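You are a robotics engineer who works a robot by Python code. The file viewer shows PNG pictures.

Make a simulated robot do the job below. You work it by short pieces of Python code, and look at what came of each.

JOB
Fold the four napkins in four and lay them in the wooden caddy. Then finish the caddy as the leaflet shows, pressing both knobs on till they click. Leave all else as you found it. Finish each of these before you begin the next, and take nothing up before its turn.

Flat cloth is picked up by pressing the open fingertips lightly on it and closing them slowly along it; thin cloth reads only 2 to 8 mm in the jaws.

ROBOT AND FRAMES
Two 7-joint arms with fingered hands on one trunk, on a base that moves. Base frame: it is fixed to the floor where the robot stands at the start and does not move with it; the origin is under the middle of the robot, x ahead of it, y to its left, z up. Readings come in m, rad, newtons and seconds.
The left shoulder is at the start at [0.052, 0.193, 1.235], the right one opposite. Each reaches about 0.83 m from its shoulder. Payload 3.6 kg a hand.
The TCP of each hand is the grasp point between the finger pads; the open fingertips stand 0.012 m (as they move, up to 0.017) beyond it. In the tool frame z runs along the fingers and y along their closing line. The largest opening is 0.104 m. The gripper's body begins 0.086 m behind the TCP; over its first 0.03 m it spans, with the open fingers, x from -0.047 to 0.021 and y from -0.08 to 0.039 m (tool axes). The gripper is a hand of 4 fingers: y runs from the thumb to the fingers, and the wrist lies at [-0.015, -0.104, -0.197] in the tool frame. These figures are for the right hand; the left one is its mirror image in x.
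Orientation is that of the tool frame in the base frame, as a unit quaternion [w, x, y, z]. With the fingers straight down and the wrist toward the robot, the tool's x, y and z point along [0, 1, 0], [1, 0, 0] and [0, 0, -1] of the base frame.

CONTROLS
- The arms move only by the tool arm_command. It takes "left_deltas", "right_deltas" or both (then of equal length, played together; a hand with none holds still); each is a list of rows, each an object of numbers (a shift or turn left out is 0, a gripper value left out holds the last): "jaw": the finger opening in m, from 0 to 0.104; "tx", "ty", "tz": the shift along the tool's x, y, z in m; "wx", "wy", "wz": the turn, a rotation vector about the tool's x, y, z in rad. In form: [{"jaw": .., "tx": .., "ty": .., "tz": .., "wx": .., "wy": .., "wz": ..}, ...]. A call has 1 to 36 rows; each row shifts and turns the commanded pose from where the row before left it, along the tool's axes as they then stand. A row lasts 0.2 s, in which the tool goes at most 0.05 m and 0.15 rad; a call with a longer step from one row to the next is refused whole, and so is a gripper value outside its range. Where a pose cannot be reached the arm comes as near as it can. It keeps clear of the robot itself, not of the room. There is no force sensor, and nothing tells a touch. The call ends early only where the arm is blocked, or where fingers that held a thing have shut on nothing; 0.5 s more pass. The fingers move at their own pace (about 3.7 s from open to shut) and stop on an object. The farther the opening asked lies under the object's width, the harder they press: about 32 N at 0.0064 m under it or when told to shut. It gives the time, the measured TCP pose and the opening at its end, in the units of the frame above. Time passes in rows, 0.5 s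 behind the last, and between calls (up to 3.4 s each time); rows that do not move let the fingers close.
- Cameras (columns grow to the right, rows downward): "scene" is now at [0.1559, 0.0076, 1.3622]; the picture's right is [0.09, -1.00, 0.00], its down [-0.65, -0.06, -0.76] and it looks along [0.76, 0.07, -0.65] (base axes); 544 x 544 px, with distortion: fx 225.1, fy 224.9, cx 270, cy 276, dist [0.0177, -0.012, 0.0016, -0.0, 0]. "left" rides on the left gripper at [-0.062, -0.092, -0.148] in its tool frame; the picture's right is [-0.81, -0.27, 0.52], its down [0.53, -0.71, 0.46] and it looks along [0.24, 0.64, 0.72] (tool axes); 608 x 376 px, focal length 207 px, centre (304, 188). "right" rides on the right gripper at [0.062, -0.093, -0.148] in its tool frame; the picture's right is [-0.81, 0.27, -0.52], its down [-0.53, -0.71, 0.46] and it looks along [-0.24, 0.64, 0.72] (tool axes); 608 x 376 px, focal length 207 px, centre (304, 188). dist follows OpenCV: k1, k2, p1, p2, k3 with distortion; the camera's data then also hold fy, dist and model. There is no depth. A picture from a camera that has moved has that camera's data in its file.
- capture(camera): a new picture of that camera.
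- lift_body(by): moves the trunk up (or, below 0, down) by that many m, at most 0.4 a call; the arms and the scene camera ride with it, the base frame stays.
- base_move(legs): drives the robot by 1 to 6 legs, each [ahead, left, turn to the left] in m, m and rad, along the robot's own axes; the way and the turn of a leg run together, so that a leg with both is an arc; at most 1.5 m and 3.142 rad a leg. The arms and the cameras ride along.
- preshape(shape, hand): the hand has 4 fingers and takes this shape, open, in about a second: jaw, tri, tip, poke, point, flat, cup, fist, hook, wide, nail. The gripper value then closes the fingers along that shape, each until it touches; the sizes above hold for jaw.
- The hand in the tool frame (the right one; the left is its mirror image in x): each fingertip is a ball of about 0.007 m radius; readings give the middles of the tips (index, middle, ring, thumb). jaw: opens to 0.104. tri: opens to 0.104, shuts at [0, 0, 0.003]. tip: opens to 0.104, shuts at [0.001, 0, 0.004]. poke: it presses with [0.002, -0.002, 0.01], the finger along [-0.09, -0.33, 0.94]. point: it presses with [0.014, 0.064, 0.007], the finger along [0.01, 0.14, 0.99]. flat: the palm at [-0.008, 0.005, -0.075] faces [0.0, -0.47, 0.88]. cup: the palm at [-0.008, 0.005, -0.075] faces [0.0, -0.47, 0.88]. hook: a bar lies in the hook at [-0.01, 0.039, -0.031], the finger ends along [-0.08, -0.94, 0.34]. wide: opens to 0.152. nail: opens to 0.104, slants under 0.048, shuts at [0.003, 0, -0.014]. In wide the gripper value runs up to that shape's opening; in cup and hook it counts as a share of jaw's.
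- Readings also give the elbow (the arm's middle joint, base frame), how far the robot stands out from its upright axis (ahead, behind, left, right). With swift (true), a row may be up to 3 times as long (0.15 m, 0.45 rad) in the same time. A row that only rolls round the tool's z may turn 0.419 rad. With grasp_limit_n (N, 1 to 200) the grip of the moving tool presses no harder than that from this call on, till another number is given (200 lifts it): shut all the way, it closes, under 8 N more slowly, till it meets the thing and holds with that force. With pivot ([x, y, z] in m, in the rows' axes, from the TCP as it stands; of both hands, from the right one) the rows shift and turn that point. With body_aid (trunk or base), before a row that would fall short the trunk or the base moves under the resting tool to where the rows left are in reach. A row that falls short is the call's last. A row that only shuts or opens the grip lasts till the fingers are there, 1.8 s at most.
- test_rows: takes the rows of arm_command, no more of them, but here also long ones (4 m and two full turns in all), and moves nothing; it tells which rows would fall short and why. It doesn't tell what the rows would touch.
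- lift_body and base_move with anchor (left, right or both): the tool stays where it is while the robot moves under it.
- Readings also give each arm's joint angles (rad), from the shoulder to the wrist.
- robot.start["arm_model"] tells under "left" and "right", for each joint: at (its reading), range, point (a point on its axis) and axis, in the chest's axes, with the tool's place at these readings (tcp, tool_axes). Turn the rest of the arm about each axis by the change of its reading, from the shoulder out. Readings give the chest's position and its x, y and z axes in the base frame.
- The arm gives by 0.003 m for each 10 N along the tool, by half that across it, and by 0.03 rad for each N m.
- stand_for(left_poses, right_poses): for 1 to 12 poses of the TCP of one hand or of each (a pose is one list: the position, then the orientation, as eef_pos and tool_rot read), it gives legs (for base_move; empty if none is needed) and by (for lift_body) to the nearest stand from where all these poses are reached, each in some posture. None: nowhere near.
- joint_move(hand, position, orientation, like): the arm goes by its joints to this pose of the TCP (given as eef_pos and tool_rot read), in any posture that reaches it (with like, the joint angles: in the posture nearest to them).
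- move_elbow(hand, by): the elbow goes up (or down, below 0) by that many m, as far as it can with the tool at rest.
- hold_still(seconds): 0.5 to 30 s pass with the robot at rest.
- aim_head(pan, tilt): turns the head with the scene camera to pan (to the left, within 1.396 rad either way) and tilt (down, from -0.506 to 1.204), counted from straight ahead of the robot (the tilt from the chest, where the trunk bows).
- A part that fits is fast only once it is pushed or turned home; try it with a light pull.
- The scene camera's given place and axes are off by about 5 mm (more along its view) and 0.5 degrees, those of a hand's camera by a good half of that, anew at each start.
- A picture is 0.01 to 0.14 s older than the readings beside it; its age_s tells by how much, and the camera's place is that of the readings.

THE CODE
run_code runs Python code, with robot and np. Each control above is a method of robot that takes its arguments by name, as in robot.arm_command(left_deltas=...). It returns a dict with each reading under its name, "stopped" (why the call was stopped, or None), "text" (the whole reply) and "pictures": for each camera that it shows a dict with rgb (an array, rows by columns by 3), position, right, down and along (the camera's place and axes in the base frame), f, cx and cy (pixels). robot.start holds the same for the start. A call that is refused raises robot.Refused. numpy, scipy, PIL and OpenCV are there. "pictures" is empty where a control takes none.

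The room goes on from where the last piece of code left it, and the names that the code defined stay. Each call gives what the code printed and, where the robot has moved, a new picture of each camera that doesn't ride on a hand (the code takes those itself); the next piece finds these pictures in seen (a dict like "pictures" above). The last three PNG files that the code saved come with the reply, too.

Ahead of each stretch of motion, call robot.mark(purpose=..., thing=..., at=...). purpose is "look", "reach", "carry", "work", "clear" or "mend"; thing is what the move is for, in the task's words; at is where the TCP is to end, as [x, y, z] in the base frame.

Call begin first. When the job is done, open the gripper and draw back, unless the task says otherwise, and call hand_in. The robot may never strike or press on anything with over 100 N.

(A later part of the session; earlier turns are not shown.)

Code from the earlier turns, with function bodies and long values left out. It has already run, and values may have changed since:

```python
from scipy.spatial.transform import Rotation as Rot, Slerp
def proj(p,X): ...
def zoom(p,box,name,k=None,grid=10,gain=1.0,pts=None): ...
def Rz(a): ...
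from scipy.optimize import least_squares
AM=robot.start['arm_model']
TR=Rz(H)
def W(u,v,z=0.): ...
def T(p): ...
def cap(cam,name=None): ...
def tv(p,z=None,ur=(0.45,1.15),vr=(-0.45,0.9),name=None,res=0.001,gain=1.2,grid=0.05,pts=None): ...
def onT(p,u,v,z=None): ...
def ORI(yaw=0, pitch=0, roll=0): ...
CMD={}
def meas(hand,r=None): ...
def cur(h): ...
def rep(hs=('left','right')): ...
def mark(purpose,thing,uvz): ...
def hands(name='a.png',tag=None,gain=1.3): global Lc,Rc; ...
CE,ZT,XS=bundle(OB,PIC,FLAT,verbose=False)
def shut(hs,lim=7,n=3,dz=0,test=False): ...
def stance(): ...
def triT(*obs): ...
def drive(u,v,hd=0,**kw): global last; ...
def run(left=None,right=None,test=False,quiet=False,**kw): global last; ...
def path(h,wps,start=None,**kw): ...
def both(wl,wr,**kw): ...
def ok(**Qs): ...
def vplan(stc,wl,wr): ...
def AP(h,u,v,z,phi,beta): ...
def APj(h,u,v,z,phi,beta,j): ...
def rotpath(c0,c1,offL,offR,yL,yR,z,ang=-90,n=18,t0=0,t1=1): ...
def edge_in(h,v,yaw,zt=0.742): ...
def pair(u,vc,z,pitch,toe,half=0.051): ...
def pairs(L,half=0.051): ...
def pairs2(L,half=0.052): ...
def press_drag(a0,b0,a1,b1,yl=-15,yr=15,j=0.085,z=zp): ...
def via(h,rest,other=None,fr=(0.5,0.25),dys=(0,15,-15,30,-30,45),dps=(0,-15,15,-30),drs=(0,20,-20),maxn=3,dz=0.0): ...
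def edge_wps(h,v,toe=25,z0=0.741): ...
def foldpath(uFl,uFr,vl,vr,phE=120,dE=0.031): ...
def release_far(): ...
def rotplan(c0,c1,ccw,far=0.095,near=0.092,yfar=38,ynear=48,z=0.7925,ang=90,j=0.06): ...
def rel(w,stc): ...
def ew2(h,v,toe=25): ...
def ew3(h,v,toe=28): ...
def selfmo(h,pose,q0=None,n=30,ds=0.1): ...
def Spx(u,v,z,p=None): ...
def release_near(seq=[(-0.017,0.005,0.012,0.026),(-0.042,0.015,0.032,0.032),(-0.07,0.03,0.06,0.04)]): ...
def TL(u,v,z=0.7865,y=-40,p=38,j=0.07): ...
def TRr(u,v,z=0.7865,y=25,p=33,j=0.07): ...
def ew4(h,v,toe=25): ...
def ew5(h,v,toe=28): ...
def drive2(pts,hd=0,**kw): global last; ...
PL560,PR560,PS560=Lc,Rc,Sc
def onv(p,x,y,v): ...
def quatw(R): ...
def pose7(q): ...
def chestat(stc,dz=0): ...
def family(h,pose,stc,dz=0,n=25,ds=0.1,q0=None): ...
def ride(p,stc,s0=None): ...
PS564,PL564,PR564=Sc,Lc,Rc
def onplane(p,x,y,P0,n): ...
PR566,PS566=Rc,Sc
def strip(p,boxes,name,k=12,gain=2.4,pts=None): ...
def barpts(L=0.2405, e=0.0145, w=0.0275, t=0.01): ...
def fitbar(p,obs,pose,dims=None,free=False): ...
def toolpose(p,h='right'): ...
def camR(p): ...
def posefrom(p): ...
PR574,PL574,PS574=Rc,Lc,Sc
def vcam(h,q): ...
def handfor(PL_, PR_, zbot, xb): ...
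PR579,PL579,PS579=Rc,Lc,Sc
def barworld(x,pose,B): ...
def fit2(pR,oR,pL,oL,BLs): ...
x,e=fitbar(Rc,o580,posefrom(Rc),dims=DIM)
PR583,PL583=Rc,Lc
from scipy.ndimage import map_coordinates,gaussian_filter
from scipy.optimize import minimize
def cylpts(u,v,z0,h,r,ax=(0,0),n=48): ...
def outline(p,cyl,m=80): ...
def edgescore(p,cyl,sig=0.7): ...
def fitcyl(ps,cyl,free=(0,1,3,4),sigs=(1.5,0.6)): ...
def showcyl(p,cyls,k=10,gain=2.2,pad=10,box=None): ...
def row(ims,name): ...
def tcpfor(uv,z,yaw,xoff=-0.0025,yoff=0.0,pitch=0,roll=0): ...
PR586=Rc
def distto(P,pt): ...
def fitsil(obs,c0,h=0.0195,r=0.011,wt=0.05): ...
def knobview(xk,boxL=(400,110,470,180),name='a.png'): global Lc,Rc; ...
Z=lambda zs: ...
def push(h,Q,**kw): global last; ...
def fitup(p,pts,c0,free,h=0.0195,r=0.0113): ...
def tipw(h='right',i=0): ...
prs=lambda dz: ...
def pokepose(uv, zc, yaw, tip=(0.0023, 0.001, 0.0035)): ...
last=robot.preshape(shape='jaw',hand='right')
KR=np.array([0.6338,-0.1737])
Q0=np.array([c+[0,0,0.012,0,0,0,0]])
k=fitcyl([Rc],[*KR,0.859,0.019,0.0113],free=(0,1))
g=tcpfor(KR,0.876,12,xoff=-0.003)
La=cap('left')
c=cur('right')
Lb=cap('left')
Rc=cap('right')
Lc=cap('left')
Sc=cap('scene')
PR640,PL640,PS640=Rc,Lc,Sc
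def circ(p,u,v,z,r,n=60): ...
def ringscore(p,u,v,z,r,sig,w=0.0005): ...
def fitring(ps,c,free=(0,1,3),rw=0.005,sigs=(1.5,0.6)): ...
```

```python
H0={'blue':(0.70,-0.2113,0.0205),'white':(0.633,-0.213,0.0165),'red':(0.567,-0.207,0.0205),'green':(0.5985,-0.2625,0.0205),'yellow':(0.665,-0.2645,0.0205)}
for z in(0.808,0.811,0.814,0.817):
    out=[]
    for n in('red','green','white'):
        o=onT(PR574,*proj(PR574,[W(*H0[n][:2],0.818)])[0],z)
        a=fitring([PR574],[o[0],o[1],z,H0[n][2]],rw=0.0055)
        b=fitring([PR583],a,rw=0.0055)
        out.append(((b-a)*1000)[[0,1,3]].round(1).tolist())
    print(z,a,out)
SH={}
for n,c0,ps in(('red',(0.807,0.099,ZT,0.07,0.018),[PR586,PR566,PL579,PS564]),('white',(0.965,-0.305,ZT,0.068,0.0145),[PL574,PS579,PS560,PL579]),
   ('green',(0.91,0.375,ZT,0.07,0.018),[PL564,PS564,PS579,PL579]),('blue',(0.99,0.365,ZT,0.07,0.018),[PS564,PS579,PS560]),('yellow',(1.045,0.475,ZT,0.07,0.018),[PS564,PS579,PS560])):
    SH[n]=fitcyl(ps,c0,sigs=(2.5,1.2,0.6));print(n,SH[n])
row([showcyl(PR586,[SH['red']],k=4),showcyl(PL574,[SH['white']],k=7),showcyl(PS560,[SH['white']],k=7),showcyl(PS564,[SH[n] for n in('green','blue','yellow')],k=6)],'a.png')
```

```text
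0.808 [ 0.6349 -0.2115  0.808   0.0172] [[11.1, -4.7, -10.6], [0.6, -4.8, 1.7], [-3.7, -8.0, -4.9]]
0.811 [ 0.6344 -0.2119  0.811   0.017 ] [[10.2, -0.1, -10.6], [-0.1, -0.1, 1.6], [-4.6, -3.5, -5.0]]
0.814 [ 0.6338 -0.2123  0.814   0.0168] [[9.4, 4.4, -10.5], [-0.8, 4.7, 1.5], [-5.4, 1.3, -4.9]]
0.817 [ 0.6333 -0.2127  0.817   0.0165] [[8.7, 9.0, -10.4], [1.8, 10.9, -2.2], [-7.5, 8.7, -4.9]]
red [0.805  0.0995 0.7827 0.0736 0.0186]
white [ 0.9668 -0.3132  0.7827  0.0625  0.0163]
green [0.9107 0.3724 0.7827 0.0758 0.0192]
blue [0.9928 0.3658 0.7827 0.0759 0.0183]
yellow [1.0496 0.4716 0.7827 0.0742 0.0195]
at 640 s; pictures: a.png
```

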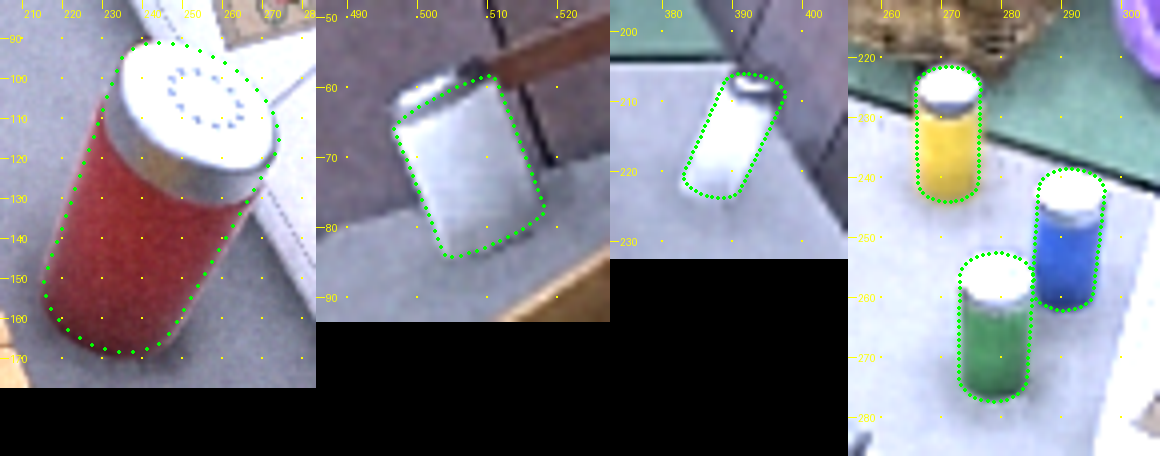

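```python
ZB=0.811
pre={}
for n in H0:
    o=onT(PR574,*proj(PR574,[W(*H0[n][:2],0.818)])[0],ZB);pre[n]=fitring([PR574],[o[0],o[1],ZB,H0[n][2]+0.0005],rw=0.0055)
post={n:fitring([PR640],pre[n]+[-0.002,-0.009,0,0],rw=0.0055,free=(0,1),sigs=(2.5,1.2,0.6)) for n in('red','green','yellow','white')}
for n in pre: print(n,pre[n],post.get(n),None if n not in post else ((post[n]-pre[n])*1000).round(1))
print(np.round(AM['left']['range'],2))
def lp(uv,z,yaw): return [uv[0],uv[1],z,yaw,0,0]
HO={n:pre[n][:2]+[-0.002,-0.009] for n in pre}
Lposes=[lp(SH['yellow'],0.85,5),lp(SH['blue'],0.85,-10),lp(SH['green'],0.85,-10),lp(SH['red'],0.85,-35),lp(HO['blue'],0.858,-50),lp(HO['yellow'],0.858,-70),lp(HO['green'],0.858,-80),lp(HO['red'],0.858,-70),lp(HO['green'],0.95,-80)]
print(robot.stand_for(left_poses=[pose7(q) for q in Lposes]))
print(last['robot x, y, heading'],stance())
for stc in((0.33,0.17,-25),(0.32,0.14,-35),(0.31,0.12,-45),(0.29,0.14,-55)):
    print(stc)
    for q in Lposes:
        F=family('left',q,stc,0,n=12,ds=0.25,q0=[0.9,0.5,-0.5,1.2,-0.7,-0.7,0.3])
        if F is None: print('  ',np.round(q[:4],2),'none');continue
        b=max(F,key=lambda f:f[2]);print('  ',np.round(q[:4],2),b[0].round(2),b[1].round(2),round(b[2],2))
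```

```text
blue [ 0.7025 -0.2103  0.811   0.0205] None None
white [ 0.6343 -0.2119  0.811   0.017 ] [ 0.6325 -0.2204  0.811   0.017 ] [-1.8 -8.5  0.   0. ]
red [ 0.5663 -0.2056  0.811   0.0207] [ 0.5643 -0.2149  0.811   0.0207] [-2.  -9.3  0.   0. ]
green [ 0.5978 -0.2616  0.811   0.0191] [ 0.5965 -0.2695  0.811   0.0191] [-1.3 -7.9  0.   0. ]
yellow [ 0.6669 -0.2653  0.811   0.0209] [ 0.666  -0.2734  0.811   0.0209] [-0.9 -8.1  0.   0. ]
[[-1.15  2.97]
 [-0.4   2.57]
 [-2.57  2.57]
 [ 0.03  2.51]
 [-2.86  2.86]
 [-2.01  2.01]
 [-3.    3.  ]]
{'stopped': None, 'text': 'legs: [[0.225, -0.075, 0.0], [0.0, 0.0, -1.047]]\nby: -0.1', 'legs': [[0.225, -0.075, 0.0], [0.0, 0.0, -1.047]], 'by': -0.1, 'pictures': {}}
[0.0814, 0.1719, 0.609] [ 0.11316575  0.1528695  23.72045272]
(0.33, 0.17, -25)
   [1.05 0.47 0.85 5.  ] [ 0.81  0.88 -0.11  1.08  0.68 -0.96  0.26] [0.66 0.49 1.06] 1.04
   [  0.99   0.37   0.85 -10.  ] [ 1.42  1.27 -1.5   1.49  0.91 -0.61  0.86] [0.67 0.54 1.17] 1.02
   [  0.91   0.37   0.85 -10.  ] [ 1.43  1.46 -1.63  1.85  0.62 -0.65  1.21] [0.63 0.58 1.2 ] 0.67
   [  0.8    0.1    0.85 -35.  ] [ 1.8   0.85 -2.05  2.05  0.44 -0.95  1.54] [0.75 0.43 1.19] 0.46
   [  0.7   -0.22   0.86 -50.  ] [ 1.54 -0.09 -1.64  1.25  0.6  -1.09  1.14] [0.69 0.15 1.11] 0.31
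   [  0.66  -0.27   0.86 -70.  ] [ 1.51 -0.25 -1.57  0.99  0.78 -0.88  0.64] [0.65 0.11 1.11] 0.15
   [  0.6   -0.27   0.86 -80.  ] [ 1.45 -0.25 -1.57  1.15  0.74 -0.92  0.58] [0.65 0.12 1.09] 0.15
   [  0.56  -0.21   0.86 -70.  ] [ 1.35 -0.12 -1.57  1.52  0.47 -1.19  0.93] [0.66 0.15 1.06] 0.28
   [  0.6   -0.27   0.95 -80.  ] [ 1.68 -0.22 -1.55  1.3   0.91 -1.04  0.66] [0.67 0.11 1.15] 0.18
(0.32, 0.14, -35)
   [1.05 0.47 0.85 5.  ] [ 0.42  1.15  0.    1.03  1.02 -0.77  0.28] [0.66 0.48 1.11] 1.0
   [  0.99   0.37   0.85 -10.  ] [ 1.06  1.53 -1.27  1.5   1.01 -0.44  0.85] [0.67 0.5  1.21] 1.02
   [  0.91   0.37   0.85 -10.  ] [ 0.12  0.52  0.7   1.84  0.61 -1.26 -0.01] [0.53 0.43 0.97] 0.68
   [  0.8    0.1    0.85 -35.  ] [ 1.89  1.16 -2.21  2.17  0.33 -0.9   1.61] [0.75 0.41 1.21] 0.34
   [  0.7   -0.22   0.86 -50.  ] [ 1.47  0.24 -1.53  1.56  0.51 -1.21  1.2 ] [0.72 0.15 1.09] 0.64
   [  0.66  -0.27   0.86 -70.  ] [ 1.51  0.11 -1.55  1.36  0.68 -0.97  0.83] [0.71 0.11 1.1 ] 0.51
   [  0.6   -0.27   0.86 -80.  ] [ 1.49  0.07 -1.58  1.48  0.67 -0.99  0.79] [0.7  0.1  1.09] 0.48
   [  0.56  -0.21   0.86 -70.  ] [ 1.36  0.16 -1.55  1.77  0.43 -1.27  1.06] [0.7  0.13 1.06] 0.56
   [  0.6   -0.27   0.95 -80.  ] [ 1.66  0.1  -1.52  1.61  0.83 -1.13  0.81] [0.72 0.1  1.15] 0.5
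(0.31, 0.12, -45)
   [1.05 0.47 0.85 5.  ] [-0.16  1.22  0.42  0.93  1.32 -0.63  0.14] [0.67 0.45 1.14] 0.89
   [  0.99   0.37   0.85 -10.  ] [-0.13  0.87  0.72  1.46  0.91 -0.94  0.1 ] [0.61 0.45 1.06] 1.03
   [  0.91   0.37   0.85 -10.  ] [-0.    0.45  1.02  1.79  0.7  -1.26 -0.16] [0.53 0.39 0.98] 0.73
   [  0.8    0.1    0.85 -35.  ] [ 1.05  1.52 -1.4   2.24  0.28 -0.85  1.49] [0.72 0.42 1.2 ] 0.27
   [  0.7   -0.22   0.86 -50.  ] [ 1.63  0.52 -1.74  1.77  0.55 -1.16  1.46] [0.76 0.12 1.14] 0.74
   [  0.66  -0.27   0.86 -70.  ] [ 1.57  0.41 -1.63  1.61  0.65 -0.98  1.03] [0.74 0.09 1.12] 0.81
   [  0.6   -0.27   0.86 -80.  ] [ 1.53  0.36 -1.63  1.71  0.62 -1.    0.98] [0.73 0.08 1.11] 0.76
   [  0.56  -0.21   0.86 -70.  ] [ 1.8   0.32 -2.02  1.97  0.51 -1.11  1.62] [0.74 0.06 1.17] 0.54
   [  0.6   -0.27   0.95 -80.  ] [ 1.93  0.36 -1.82  1.84  0.88 -0.98  1.14] [0.75 0.07 1.22] 0.67
(0.29, 0.14, -55)
   [1.05 0.47 0.85 5.  ] [-0.33  1.09  0.78  0.83  1.29 -0.69  0.01] [0.67 0.43 1.12] 0.8
   [  0.99   0.37   0.85 -10.  ] [-0.1   0.7   1.02  1.41  0.82 -1.06 -0.08] [0.6  0.41 1.03] 0.94
   [  0.91   0.37   0.85 -10.  ] [-0.2   0.45  1.15  1.74  0.78 -1.16 -0.08] [0.52 0.41 1.  ] 0.77
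   [  0.8    0.1    0.85 -35.  ] [ 0.29 -0.06  0.8   2.23  0.29 -1.53 -0.37] [0.47 0.22 0.92] 0.28
   [  0.7   -0.22   0.86 -50.  ] [ 1.69  0.71 -1.81  1.81  0.57 -1.11  1.54] [0.76 0.11 1.16] 0.71
   [  0.66  -0.27   0.86 -70.  ] [ 1.6   0.6  -1.66  1.64  0.67 -0.93  1.1 ] [0.75 0.09 1.14] 0.87
   [  0.6   -0.27   0.86 -80.  ] [ 1.62  0.55 -1.72  1.75  0.64 -0.94  1.09] [0.74 0.07 1.14] 0.76
   [  0.56  -0.21   0.86 -70.  ] [ 1.82  0.52 -2.04  2.01  0.5  -1.1   1.65] [0.74 0.05 1.18] 0.51
   [  0.6   -0.27   0.95 -80.  ] [ 1.98  0.56 -1.89  1.88  0.88 -0.94  1.18] [0.75 0.06 1.23] 0.63
at 640 s; pictures: scene
```

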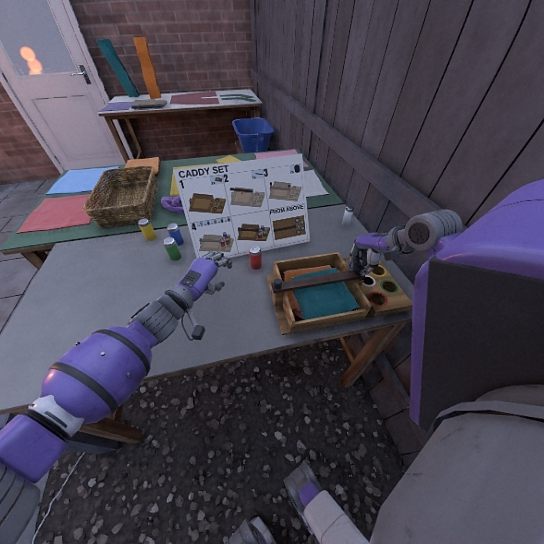

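```python
for n in post: HO[n]=post[n][:2]
HO['blue']=pre['blue'][:2]+[-0.0012,-0.0085];HO['green']=np.array([0.5975,-0.2705])
c=cur('right');c[2]-=0.003;c[6]=0.05
mark('clear','right knob',c[:3]+np.array([0.01,0,0.04]))
run(right=np.array([c]),quiet=True)
s=stance();Sa=(0.305,0.125,20)
def relpose(x,y,z,yaw,pitch,stc=None):
    stc=stance() if stc is None else stc
    d=Rz(np.radians(stc[2]))@np.array([x,y,0]);return [stc[0]+d[0],stc[1]+d[1],z,yaw+stc[2],pitch,0]
lr=relpose(0.37,0.2,0.965,0,20)
wl=[[0.67,0.225,0.895,-33,43,0,0.045],[0.53,0.36,0.94,-5,32,0,0.05],lr+[0.056]]
wr=[[c[0],c[1],0.90,11,0,0,0.05],[0.645,-0.172,0.914,6,0,0,0.05],[0.665,-0.178,0.915,0,0,0,0.05]]
Q=both(wl,wr);print(len(Q['left']));print(Q['right'][:5].round(3))
run(**Q)
e=T(last['right_elbow']);print(e.round(3),ride(e,Sa).round(3),ride(cur('right'),Sa).round(3),ride(cur('left'),Sa).round(3),T(last['left_elbow']).round(2))
```

```text
13
[[ 0.633 -0.171  0.885 11.709 -0.     0.     0.05 ]
 [ 0.633 -0.171  0.901 10.856 -0.     0.     0.05 ]
 [ 0.634 -0.171  0.906  9.826 -0.     0.     0.05 ]
 [ 0.636 -0.171  0.91   8.859 -0.     0.     0.05 ]
 [ 0.639 -0.171  0.912  7.911 -0.     0.     0.05 ]]
NOT RUN: left hand would fall short: row 10, 11, 12, 13 (row 10: joint 4 at its end (1 is at the shoulder); short by 0.016 m and 0.035 rad; the last pose is in reach with the trunk moved by 0.05 m; with body_aid the robot looks for a place from which the rows are in reach)
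Traceback (most recent call last):
  File "code311", line 14, in <module>
    run(**Q)
    ~~~^^^^^
  File "code38", line 16, in run
    if 'short' in t: print('NOT RUN:',t);raise RuntimeError('unreachable')
                                         ^^^^^^^^^^^^^^^^^^^^^^^^^^^^^^^^^
RuntimeError: unreachable
at 641 s; pictures: scene
```

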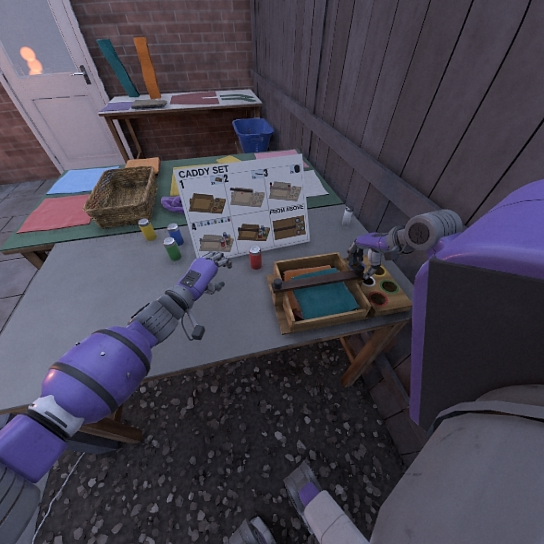

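```python
lr=relpose(0.43,0.28,0.935,8,15)
wl=[[0.67,0.235,0.893,-32,43,0,0.045],[0.55,0.41,0.92,0,29,0,0.05],lr+[0.056]]
Q=both(wl,wr);print(len(Q['left']),np.round(lr,3))
run(**Q)
e=T(last['right_elbow']);print(e.round(3),ride(e,Sa).round(3),ride(cur('right'),Sa).round(3),ride(cur('left'),Sa).round(3),T(last['left_elbow']).round(2))
```

```text
15 [ 0.394  0.582  0.935 31.72  15.     0.   ]
t 644.7
left at [0.3943 0.5825 0.9352] [31.8 15.1 -0.2] w 0.0544 | err mm [0.1 0.2 0.2] tips [[0.0346, 0.0042], [0.0345, 0.0033], [0.0354, 0.0002], [-0.0352, 0.0029]]
right at [ 0.6652 -0.1782  0.9168] [ 0.1 -0.4 -0. ] w 0.049 | err mm [ 0.2 -0.2  1.8] tips [[0.0329, 0.0045], [0.0312, 0.0045], [0.0322, 0.001], [-0.0324, 0.0028]]
[ 0.291 -0.23   1.022] [ 0.458 -0.268  1.022] [ 0.834 -0.241  0.915] [0.613 0.535 0.935] [-0.    0.64  1.14]
at 645 s; pictures: scene
```

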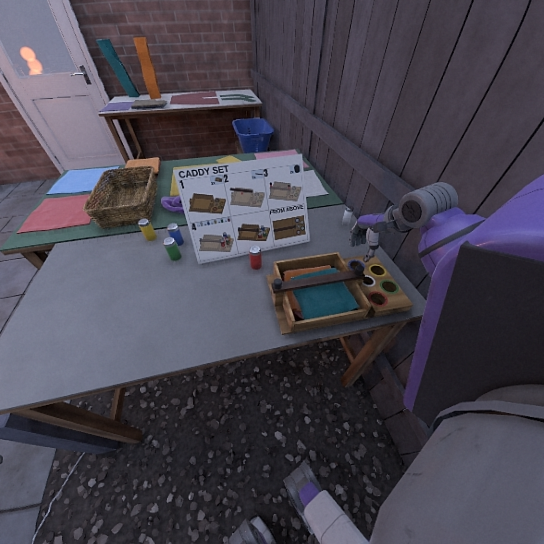

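```python
mark('reach','white shaker',[0.967,-0.31,0.843])
drive(*Sa)
print(T(last['right_elbow']).round(3));rep(['right'])
Rc=cap('right');Sc=cap('scene');PS647=Sc
w=fitcyl([Sc],[0.967,-0.313,ZT,0.072,0.0155],sigs=(1.5,0.7));print(w)
row([showcyl(Sc,[w],k=12,gain=1.6),zoom(Rc,(0,0,608,376),None,k=2,grid=0,gain=1.7)],'a.png')
```

```text
stopped None stance [ 0.304  0.125 20.111] t 646.6
[ 0.455 -0.269  1.022]
right at [ 0.8332 -0.2413  0.9165] [-3.5 -0.5  0. ] w 0.049 | err mm [0. 0. 0.] tips [[0.0329, 0.0045], [0.0312, 0.0045], [0.0322, 0.001], [-0.0324, 0.0028]]
[ 0.995  -0.3283  0.7827  0.0571  0.0081]
at 647 s; pictures: scene, a.png
```

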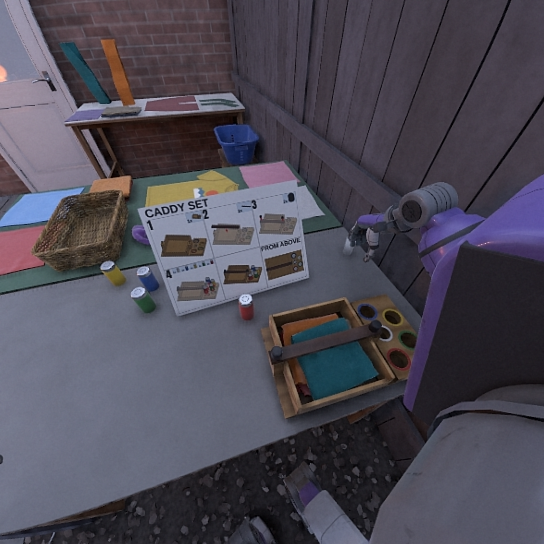

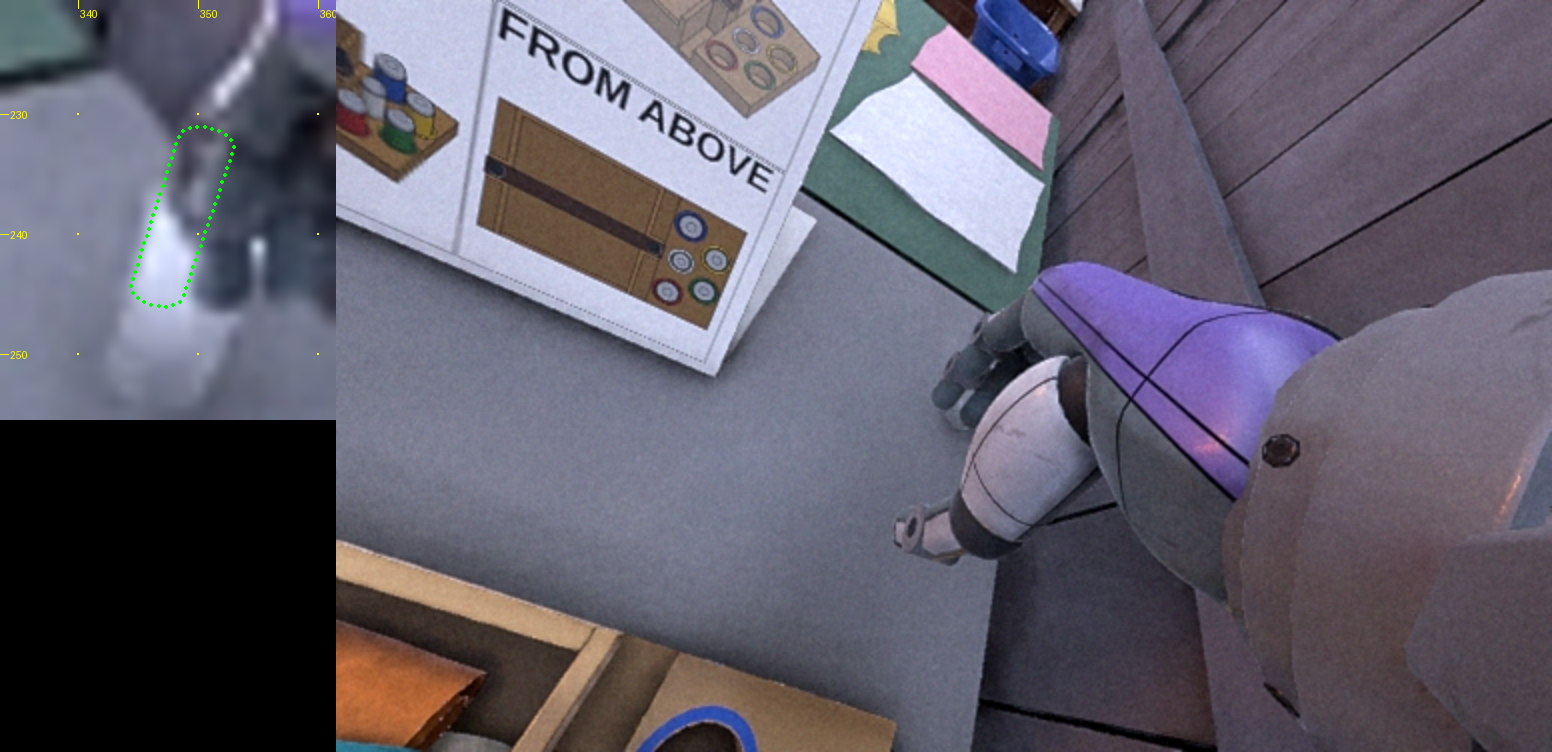

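```python
print(onT(Sc,346.8,250.7))
WS=np.array([0.967,-0.311])
g=tcpfor(WS,0.885,-15,xoff=-0.004)
Q=path('right',[[0.93,-0.29,0.912,-12,0,0,0.052],g+[0.052]])
print(ok(right=path('right',[g+[0.052],g[:2]+[0.843]+g[3:]+[0.052]])))
run(right=Q)
print(T(last['right_elbow']).round(3))
Rc=cap('right');PR648=Rc
row([showcyl(Rc,[(*WS,ZT,0.074,0.0155)],k=9,pad=25,gain=1.9)],'a.png')
```

```text
[ 0.9645 -0.312   0.7827]
True
t 648.1
right at [ 0.9678 -0.3073  0.8855] [-14.9  -0.2  -0.3] w 0.0511 | err mm [-0.2 -0.2  0.5] tips [[0.0329, 0.004], [0.033, 0.0042], [0.0337, 0.0007], [-0.0334, 0.0031]]
[ 0.58  -0.244  1.056]
at 648 s; pictures: scene, a.png
```

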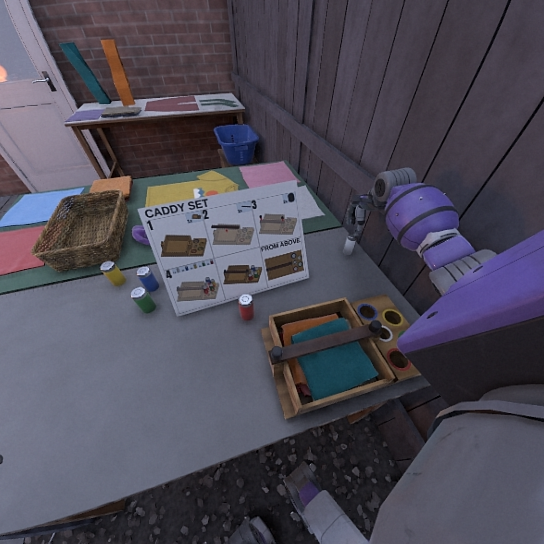

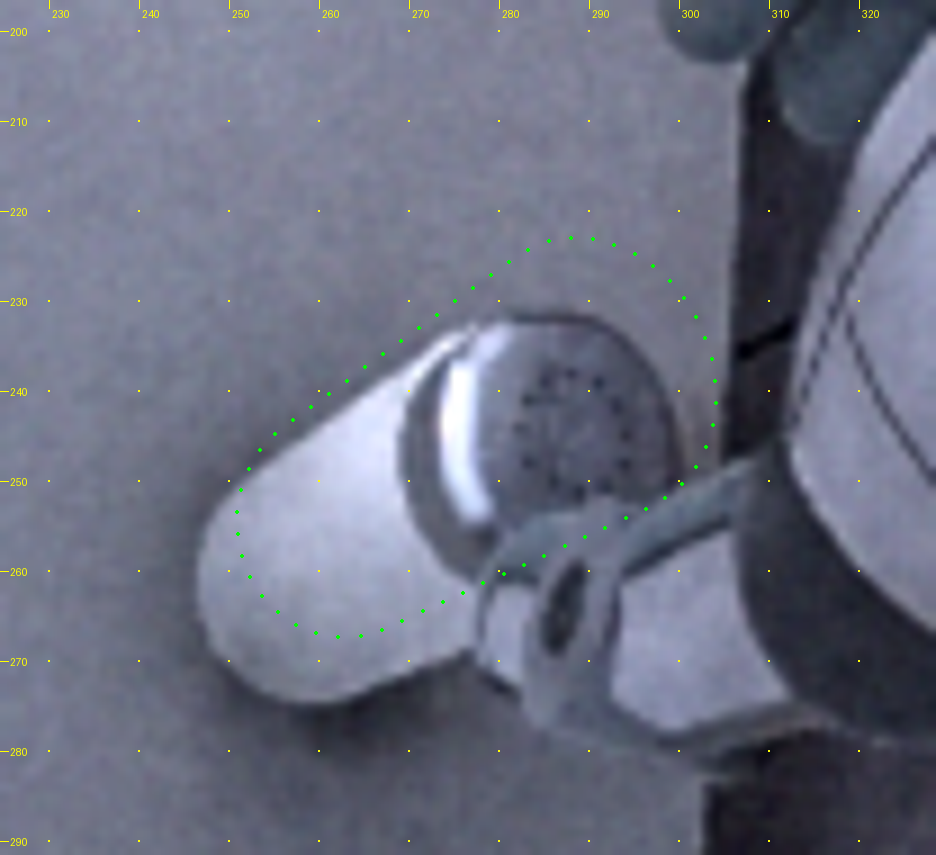

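```python
def fitpts(p,pts,cyl,free):
    c0=np.array(cyl[:5],float)
    def f(x):
        c=c0.copy();c[free]+=x/1000;P=outline(p,c,200)[0];return [distto(P,np.array(q,float)) for q in pts]
    s_=least_squares(f,np.zeros(len(free)));c0[free]+=s_.x/1000;return c0.round(4),s_.fun.round(1)
pts=[(276,232.3),(267,238.8),(258,244.8),(250.5,250.5),(246.6,258),(247,266),(251,272),(259,274.8),(268,272),(276,269.3)]
w,r=fitpts(Rc,pts,[0.957,-0.312,ZT,0.064,0.0155],[0,1,4]);print(w,r)
for z in(0.853,0.856,0.859):print(z,onT(Rc,288.2,245,z))
row([showcyl(Rc,[w],k=9,pad=25,gain=1.9)],'a.png')
```

```text
[ 0.9589 -0.308   0.7827  0.064   0.0166] [ 0.2 -0.3  0.1 -0.  -0.1  0.1  0.1 -0.1 -0.3  0.2]
0.853 [ 0.9607 -0.3108  0.853 ]
0.856 [ 0.9596 -0.3093  0.856 ]
0.859 [ 0.9585 -0.3079  0.859 ]
at 648 s; pictures: a.png
```

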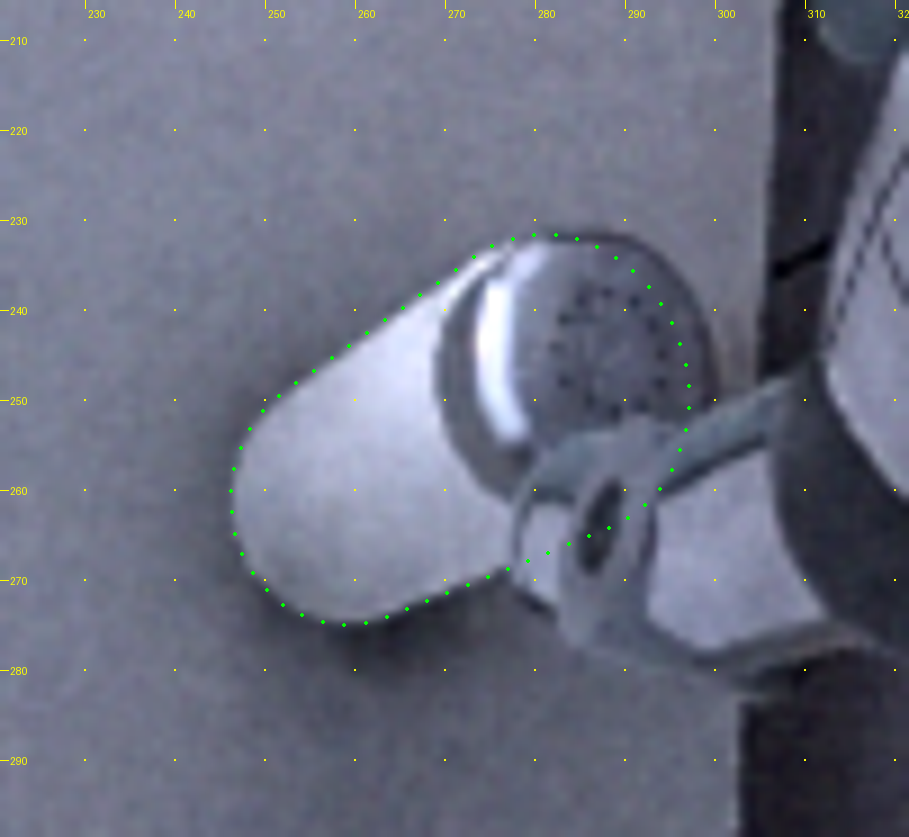

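```python
WS=np.array([0.9593,-0.3085]);g=tcpfor(WS,0.842,-15,xoff=-0.003)
c=cur('right')
Q=np.array([[(c[0]+g[0]*3)/4,(c[1]+g[1]*3)/4,0.879,-15,0,0,0.052]]+[g[:2]+[z]+g[3:]+[0.05] for z in(0.866,0.851,0.842)])
run(right=Q,quiet=True)
shut(['right'],lim=9,n=2)
print(last['right_fingertips'])
Rc=cap('right');PR651=Rc
row([showcyl(Rc,[(*WS,ZT,0.064,0.0163)],k=9,pad=20,gain=1.9)],'a.png')
```

```text
t 650.9
right at [ 0.9599 -0.3055  0.8419] [-14.9   0.1  -0.2] w 0.0241 | err mm [-0.2  0.1 -0.1] tips [[0.016, 0.0036], [0.0188, 0.0042], [0.0099, -0.0001], [-0.0231, 0.0035]]
[[0.0066, 0.016, 0.0036], [-0.0109, 0.0188, 0.0042], [-0.0273, 0.0099, -0.0001], [-0.0003, -0.0231, 0.0035]]
at 651 s; pictures: scene, a.png
```

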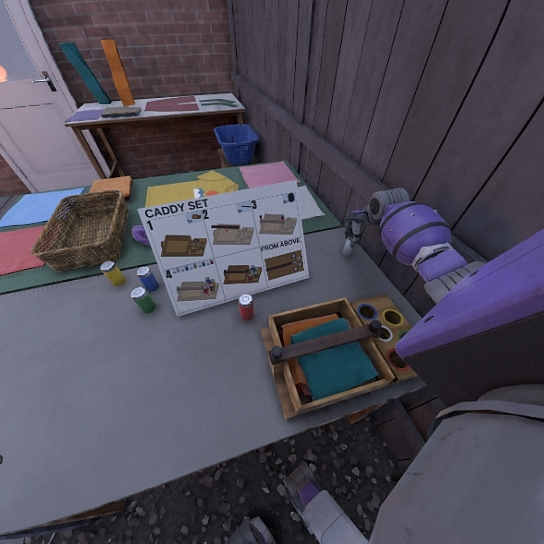

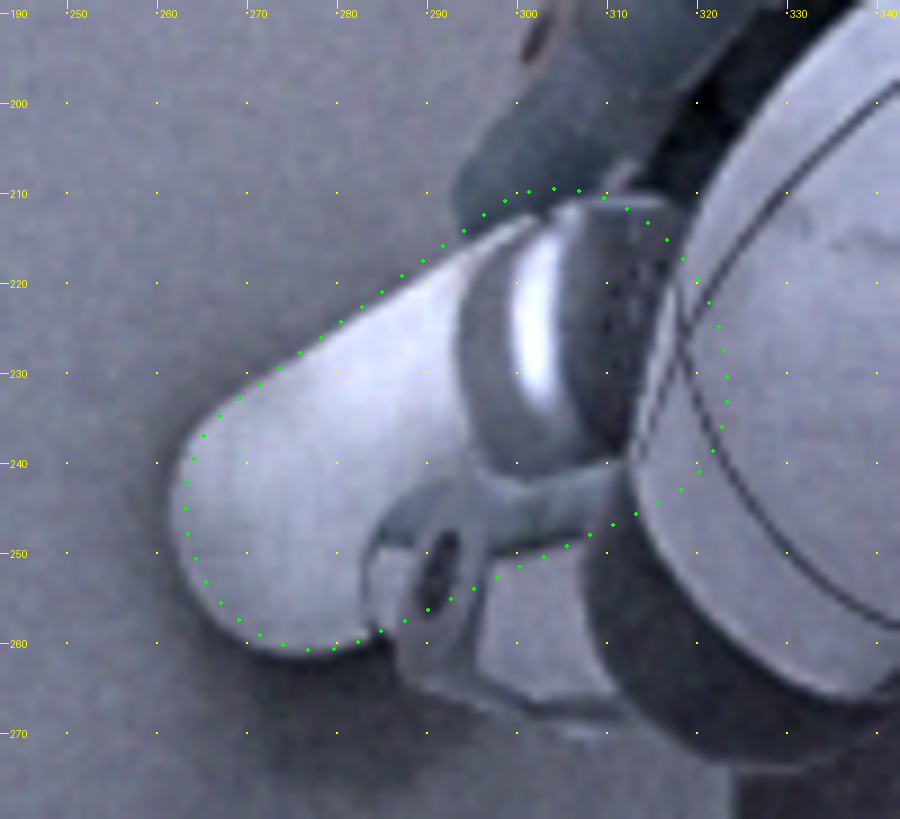

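```python
mark('carry','white shaker',tcpfor(HO['white'],0.851,-20,xoff=-0.004))
c=cur('right');st=[c[0],c[1],0.852,-15,0,0,0]
Q=np.vstack([[st],path('right',[[0.945,-0.30,0.885,-15,0,0,0],[0.79,-0.245,0.895,-20,0,0,0]],start=st)])
run(right=Q)
print(T(last['right_elbow']).round(3),last['right_fingertips'])
Rc=cap('right');PR653=Rc
Sb=(0.305,0.14,-44)
print(ride(cur('left'),Sb).round(3),ride(T(last['left_elbow']),Sb).round(3))
vplan(Sb,[lp(SH['red'],0.90,-36),lp(SH['red'],0.845,-36)],[tcpfor(HO['white'],0.89,-20),tcpfor(HO['white'],0.85,-20)])
row([zoom(p,(250,195,330,275),None,k=8,gain=1.9) for p in(PR651,Rc)],'a.png')
```

```text
t 653.5
right at [ 0.7897 -0.244   0.8951] [-19.9   0.1  -0.2] w 0.023 | err mm [-0.3  1.   0.1] tips [[0.016, 0.0036], [0.0188, 0.0042], [0.0099, -0.0001], [-0.0231, 0.0035]]
[ 0.412 -0.256  1.005] [[0.0066, 0.016, 0.0036], [-0.0109, 0.0188, 0.0042], [-0.0273, 0.0099, -0.0001], [-0.0003, -0.0231, 0.0035]]
[0.807 0.044 0.935] [0.707 0.431 1.142]
left hand would fall short: row 1, 2 (row 1: joint 4 at its end (1 is at the shoulder); short by 0.481 m and 1.012 rad; another posture of the arm reaches the last pose; with body_aid the robot looks for a place from which the rows are in reach)
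at 654 s; pictures: scene, a.png
```

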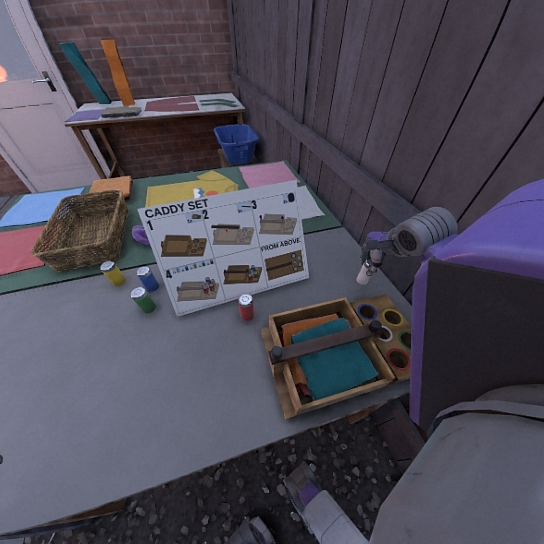

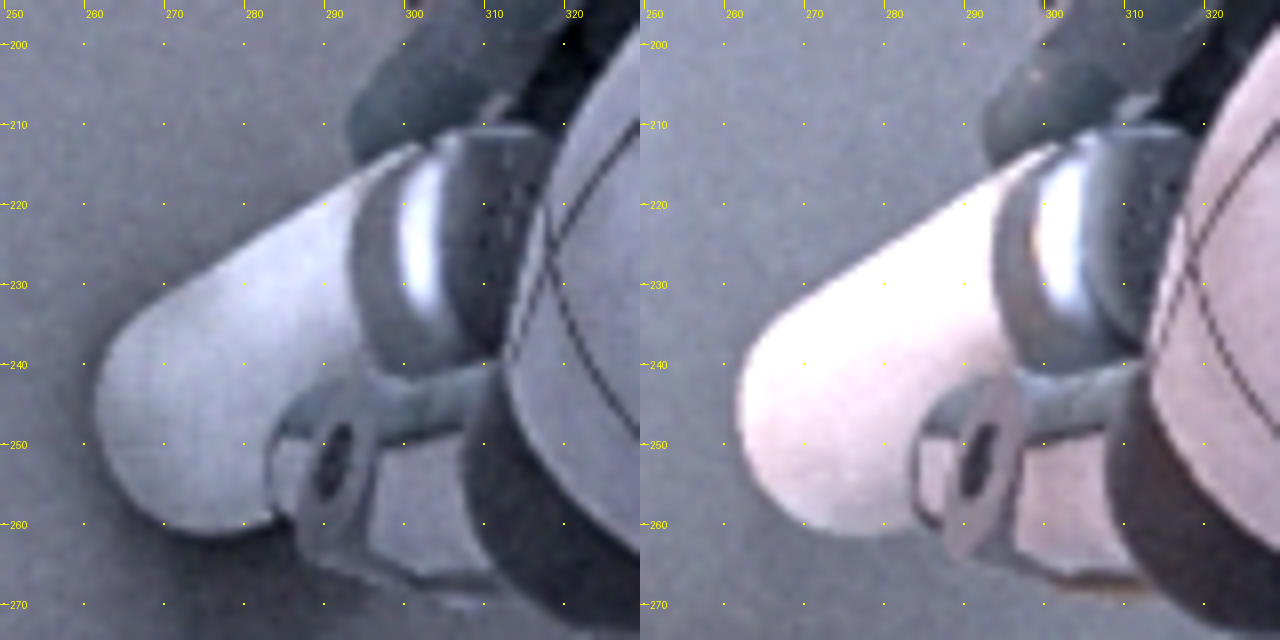

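```python
keep=[CMD['right'][0].copy(),CMD['right'][1].copy()]
drive(*Sb,anchor='right')
rep();print(T(last['right_elbow']).round(3),T(last['left_elbow']).round(3),last['stands out'])
last=robot.aim_head(pan=0.4,tilt=0.95)
Sc=cap('scene');hands(gain=1.7);PS660,PL660,PR660=Sc,Lc,Rc
```

```text
stopped None stance [  0.307   0.14  -42.284] t 663.0
left at [0.8109 0.054  0.9351] [-34.6  15.1  -0.2] w 0.0547 | err mm [0. 0. 0.] tips [[0.0346, 0.0042], [0.0345, 0.0033], [0.0354, 0.0002], [-0.0352, 0.0029]]
right at [ 0.7994 -0.2322  0.8948] [-18.6  -0.    0.2] w 0.0216 | err mm [0. 0. 0.] tips [[0.0149, 0.0036], [0.0183, 0.004], [0.0099, -0.0001], [-0.0231, 0.0035]]
[ 0.414 -0.178  1.034] [0.7   0.44  1.142] [0.67, 0.26, 0.56, 0.26]
at 665 s; pictures: scene, a.png
```

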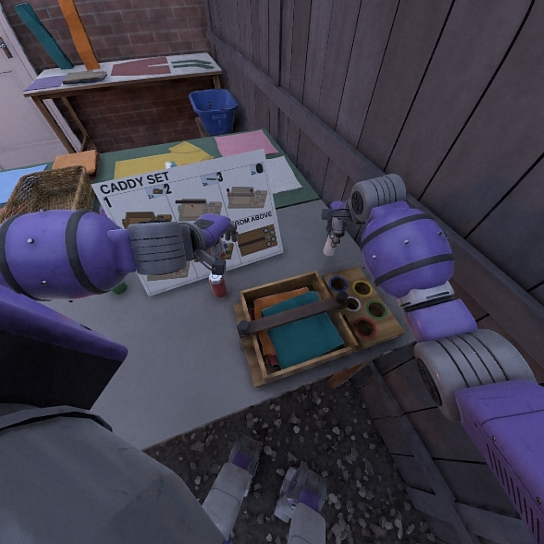

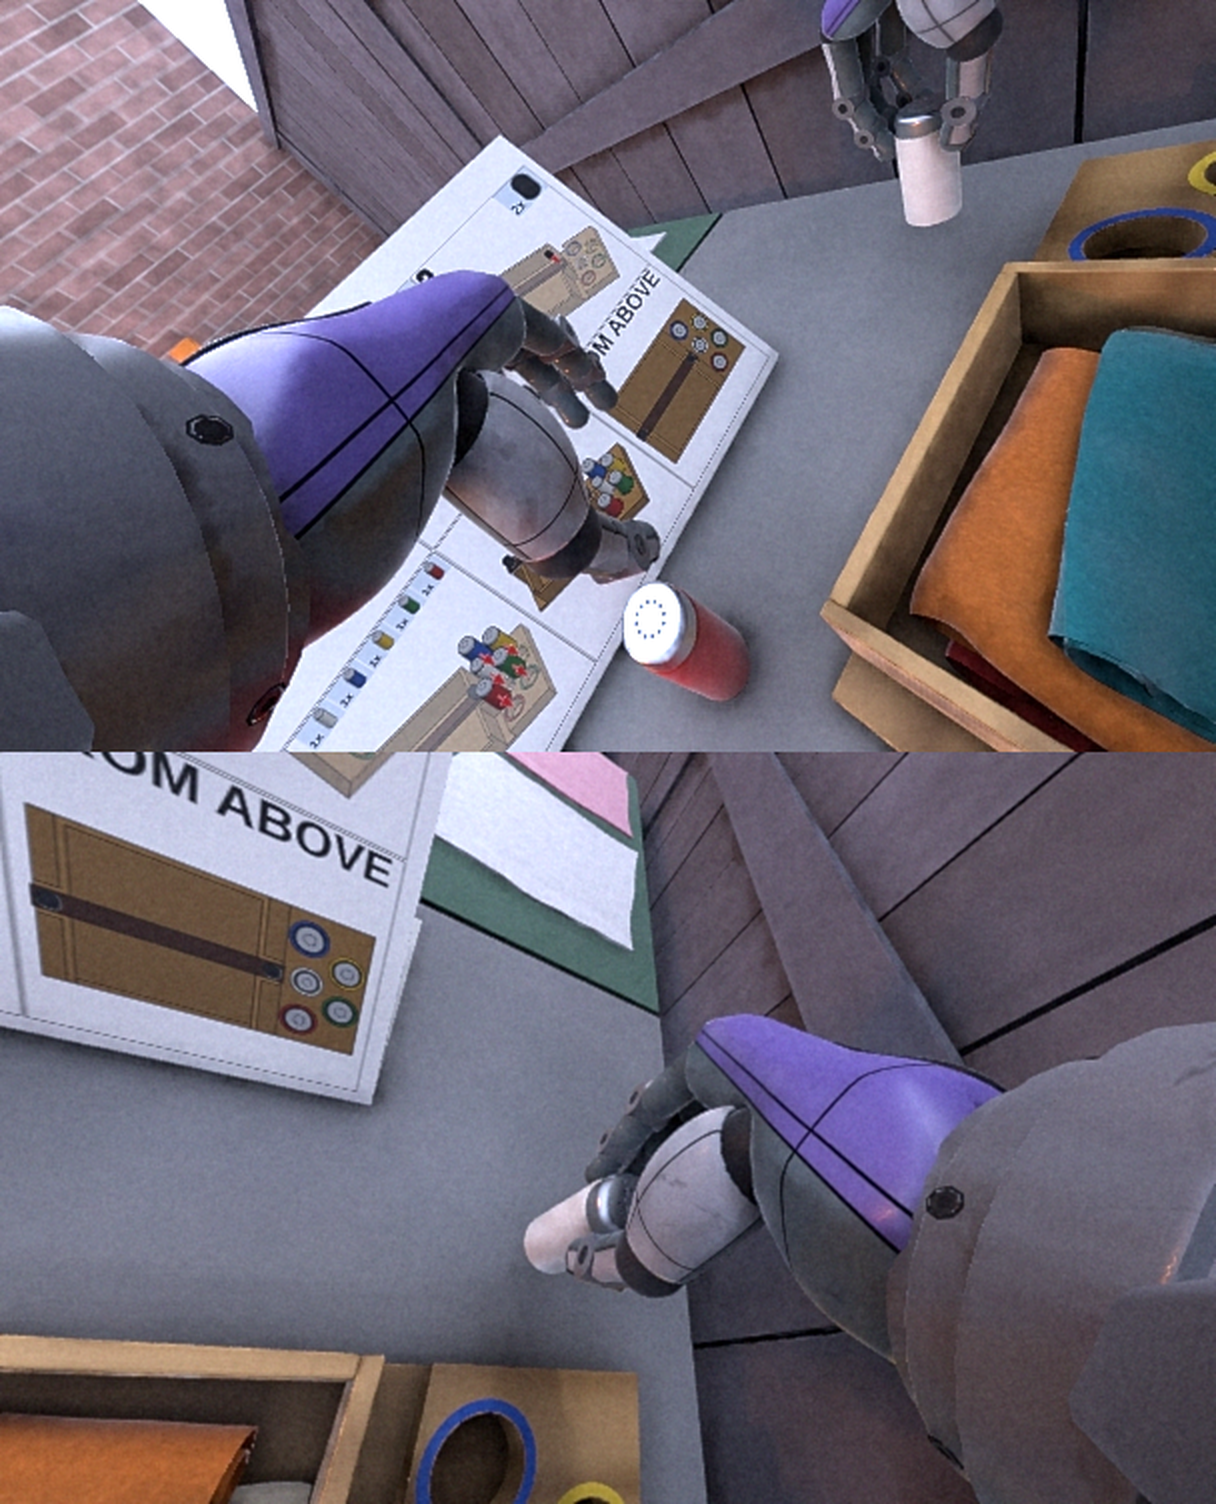

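```python
row([zoom(Rc,(250,195,330,275),None,k=9,gain=1.3),zoom(Lc,(430,45,500,125),None,k=9,gain=1.3)],'a.png')
b=fitring([Rc],[*HO['blue'],ZB,0.0206],rw=0.0055,free=(0,1));print(b,HO['blue'])
```

```text
[ 0.7004 -0.2163  0.811   0.0206] [ 0.7013 -0.2188]
at 665 s; pictures: a.png
```

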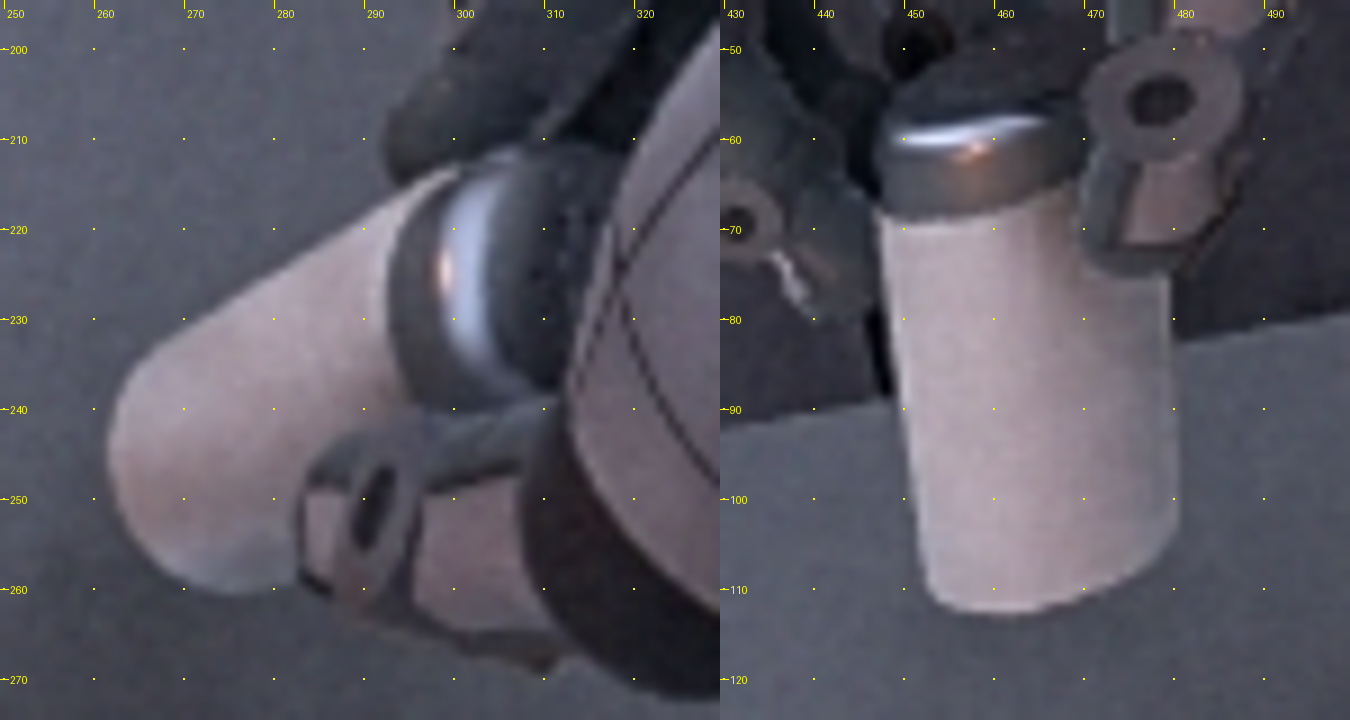

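```python
def fitsil2(obs,c0,h,r,wt=0.02,fr=True):
    def f(x):
        cyl=(c0[0]+x[0]/1000,c0[1]+x[1]/1000,c0[2]+x[2]/1000,h,r+x[5]/1000,np.radians(x[3:5]));o=[]
        for p,pts in obs:
            P=outline(p,cyl,240)[0];o+=[distto(P,np.array(q,float)) for q in pts]
        return np.r_[o,x[3:5]*wt,x[5]*(0.01 if fr else 10)]
    s_=least_squares(f,np.zeros(6));x=s_.x
    return (c0[0]+x[0]/1000,c0[1]+x[1]/1000,c0[2]+x[2]/1000,h,r+x[5]/1000,np.radians(x[3:5])),s_.fun.round(1)
obs=[(Rc,[(297,213.7),(290,218),(280,224.3),(270,230.5),(264,235.7),(261.3,244),(263,252),(268,258),(275,260.6),(281,259.8)]),
     (Lc,[(447.3,70),(448.5,80),(449.7,90),(451.2,100),(452.3,108),(457,112.4),(464,112.4),(471,110.4),(477,107),(480.4,101),(480,90),(479.5,77)])]
cy,r=fitsil2(obs,[0.798,-0.234,0.836],0.064,0.0163);print(np.round(cy[:5],4),np.degrees(cy[5]).round(1),r)
def inhand(h,cy):
    P,R=meas(h);ax=TR@Rot.from_rotvec([*cy[5],0]).as_matrix()[:,2];return R.T@(W(*cy[:3])-P),R.T@ax
bW,aW=inhand('right',cy);print((bW*1000).round(1),aW.round(3))
def placepose(b,a,uv,zb,yaw):
    r=least_squares(lambda x:(TR.T@ORI(yaw,x[0],x[1])@a)[:2],[0,0]).x
    d=TR.T@ORI(yaw,*r)@b;return [uv[0]-d[0],uv[1]-d[1],zb-d[2],yaw,r[0],r[1]]
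print(np.round(placepose(bW,aW,HO['white'],0.83,-25),4))
row([showcyl(Rc,[cy],k=9,gain=1.3),showcyl(Lc,[cy],k=9,gain=1.3)],'a.png')
```

```text
[ 0.7988 -0.232   0.8355  0.064   0.0161] [ 2.7 -1.8] [ 0.   0.1  0.   0.  -0.2 -0.1  0.1  0.2  0.4  0.9 -0.4 -0.1  0.2  0.1
  0.2  0.   0.1 -0.  -0.3 -0.7 -0.4 -0.2  0.1 -0.  -0. ]
[-0.2 -0.6 59.2] [-0.053 -0.015 -0.999]
[  0.6352  -0.218    0.8891 -25.      -0.8446  -3.0181]
at 665 s; pictures: a.png
```

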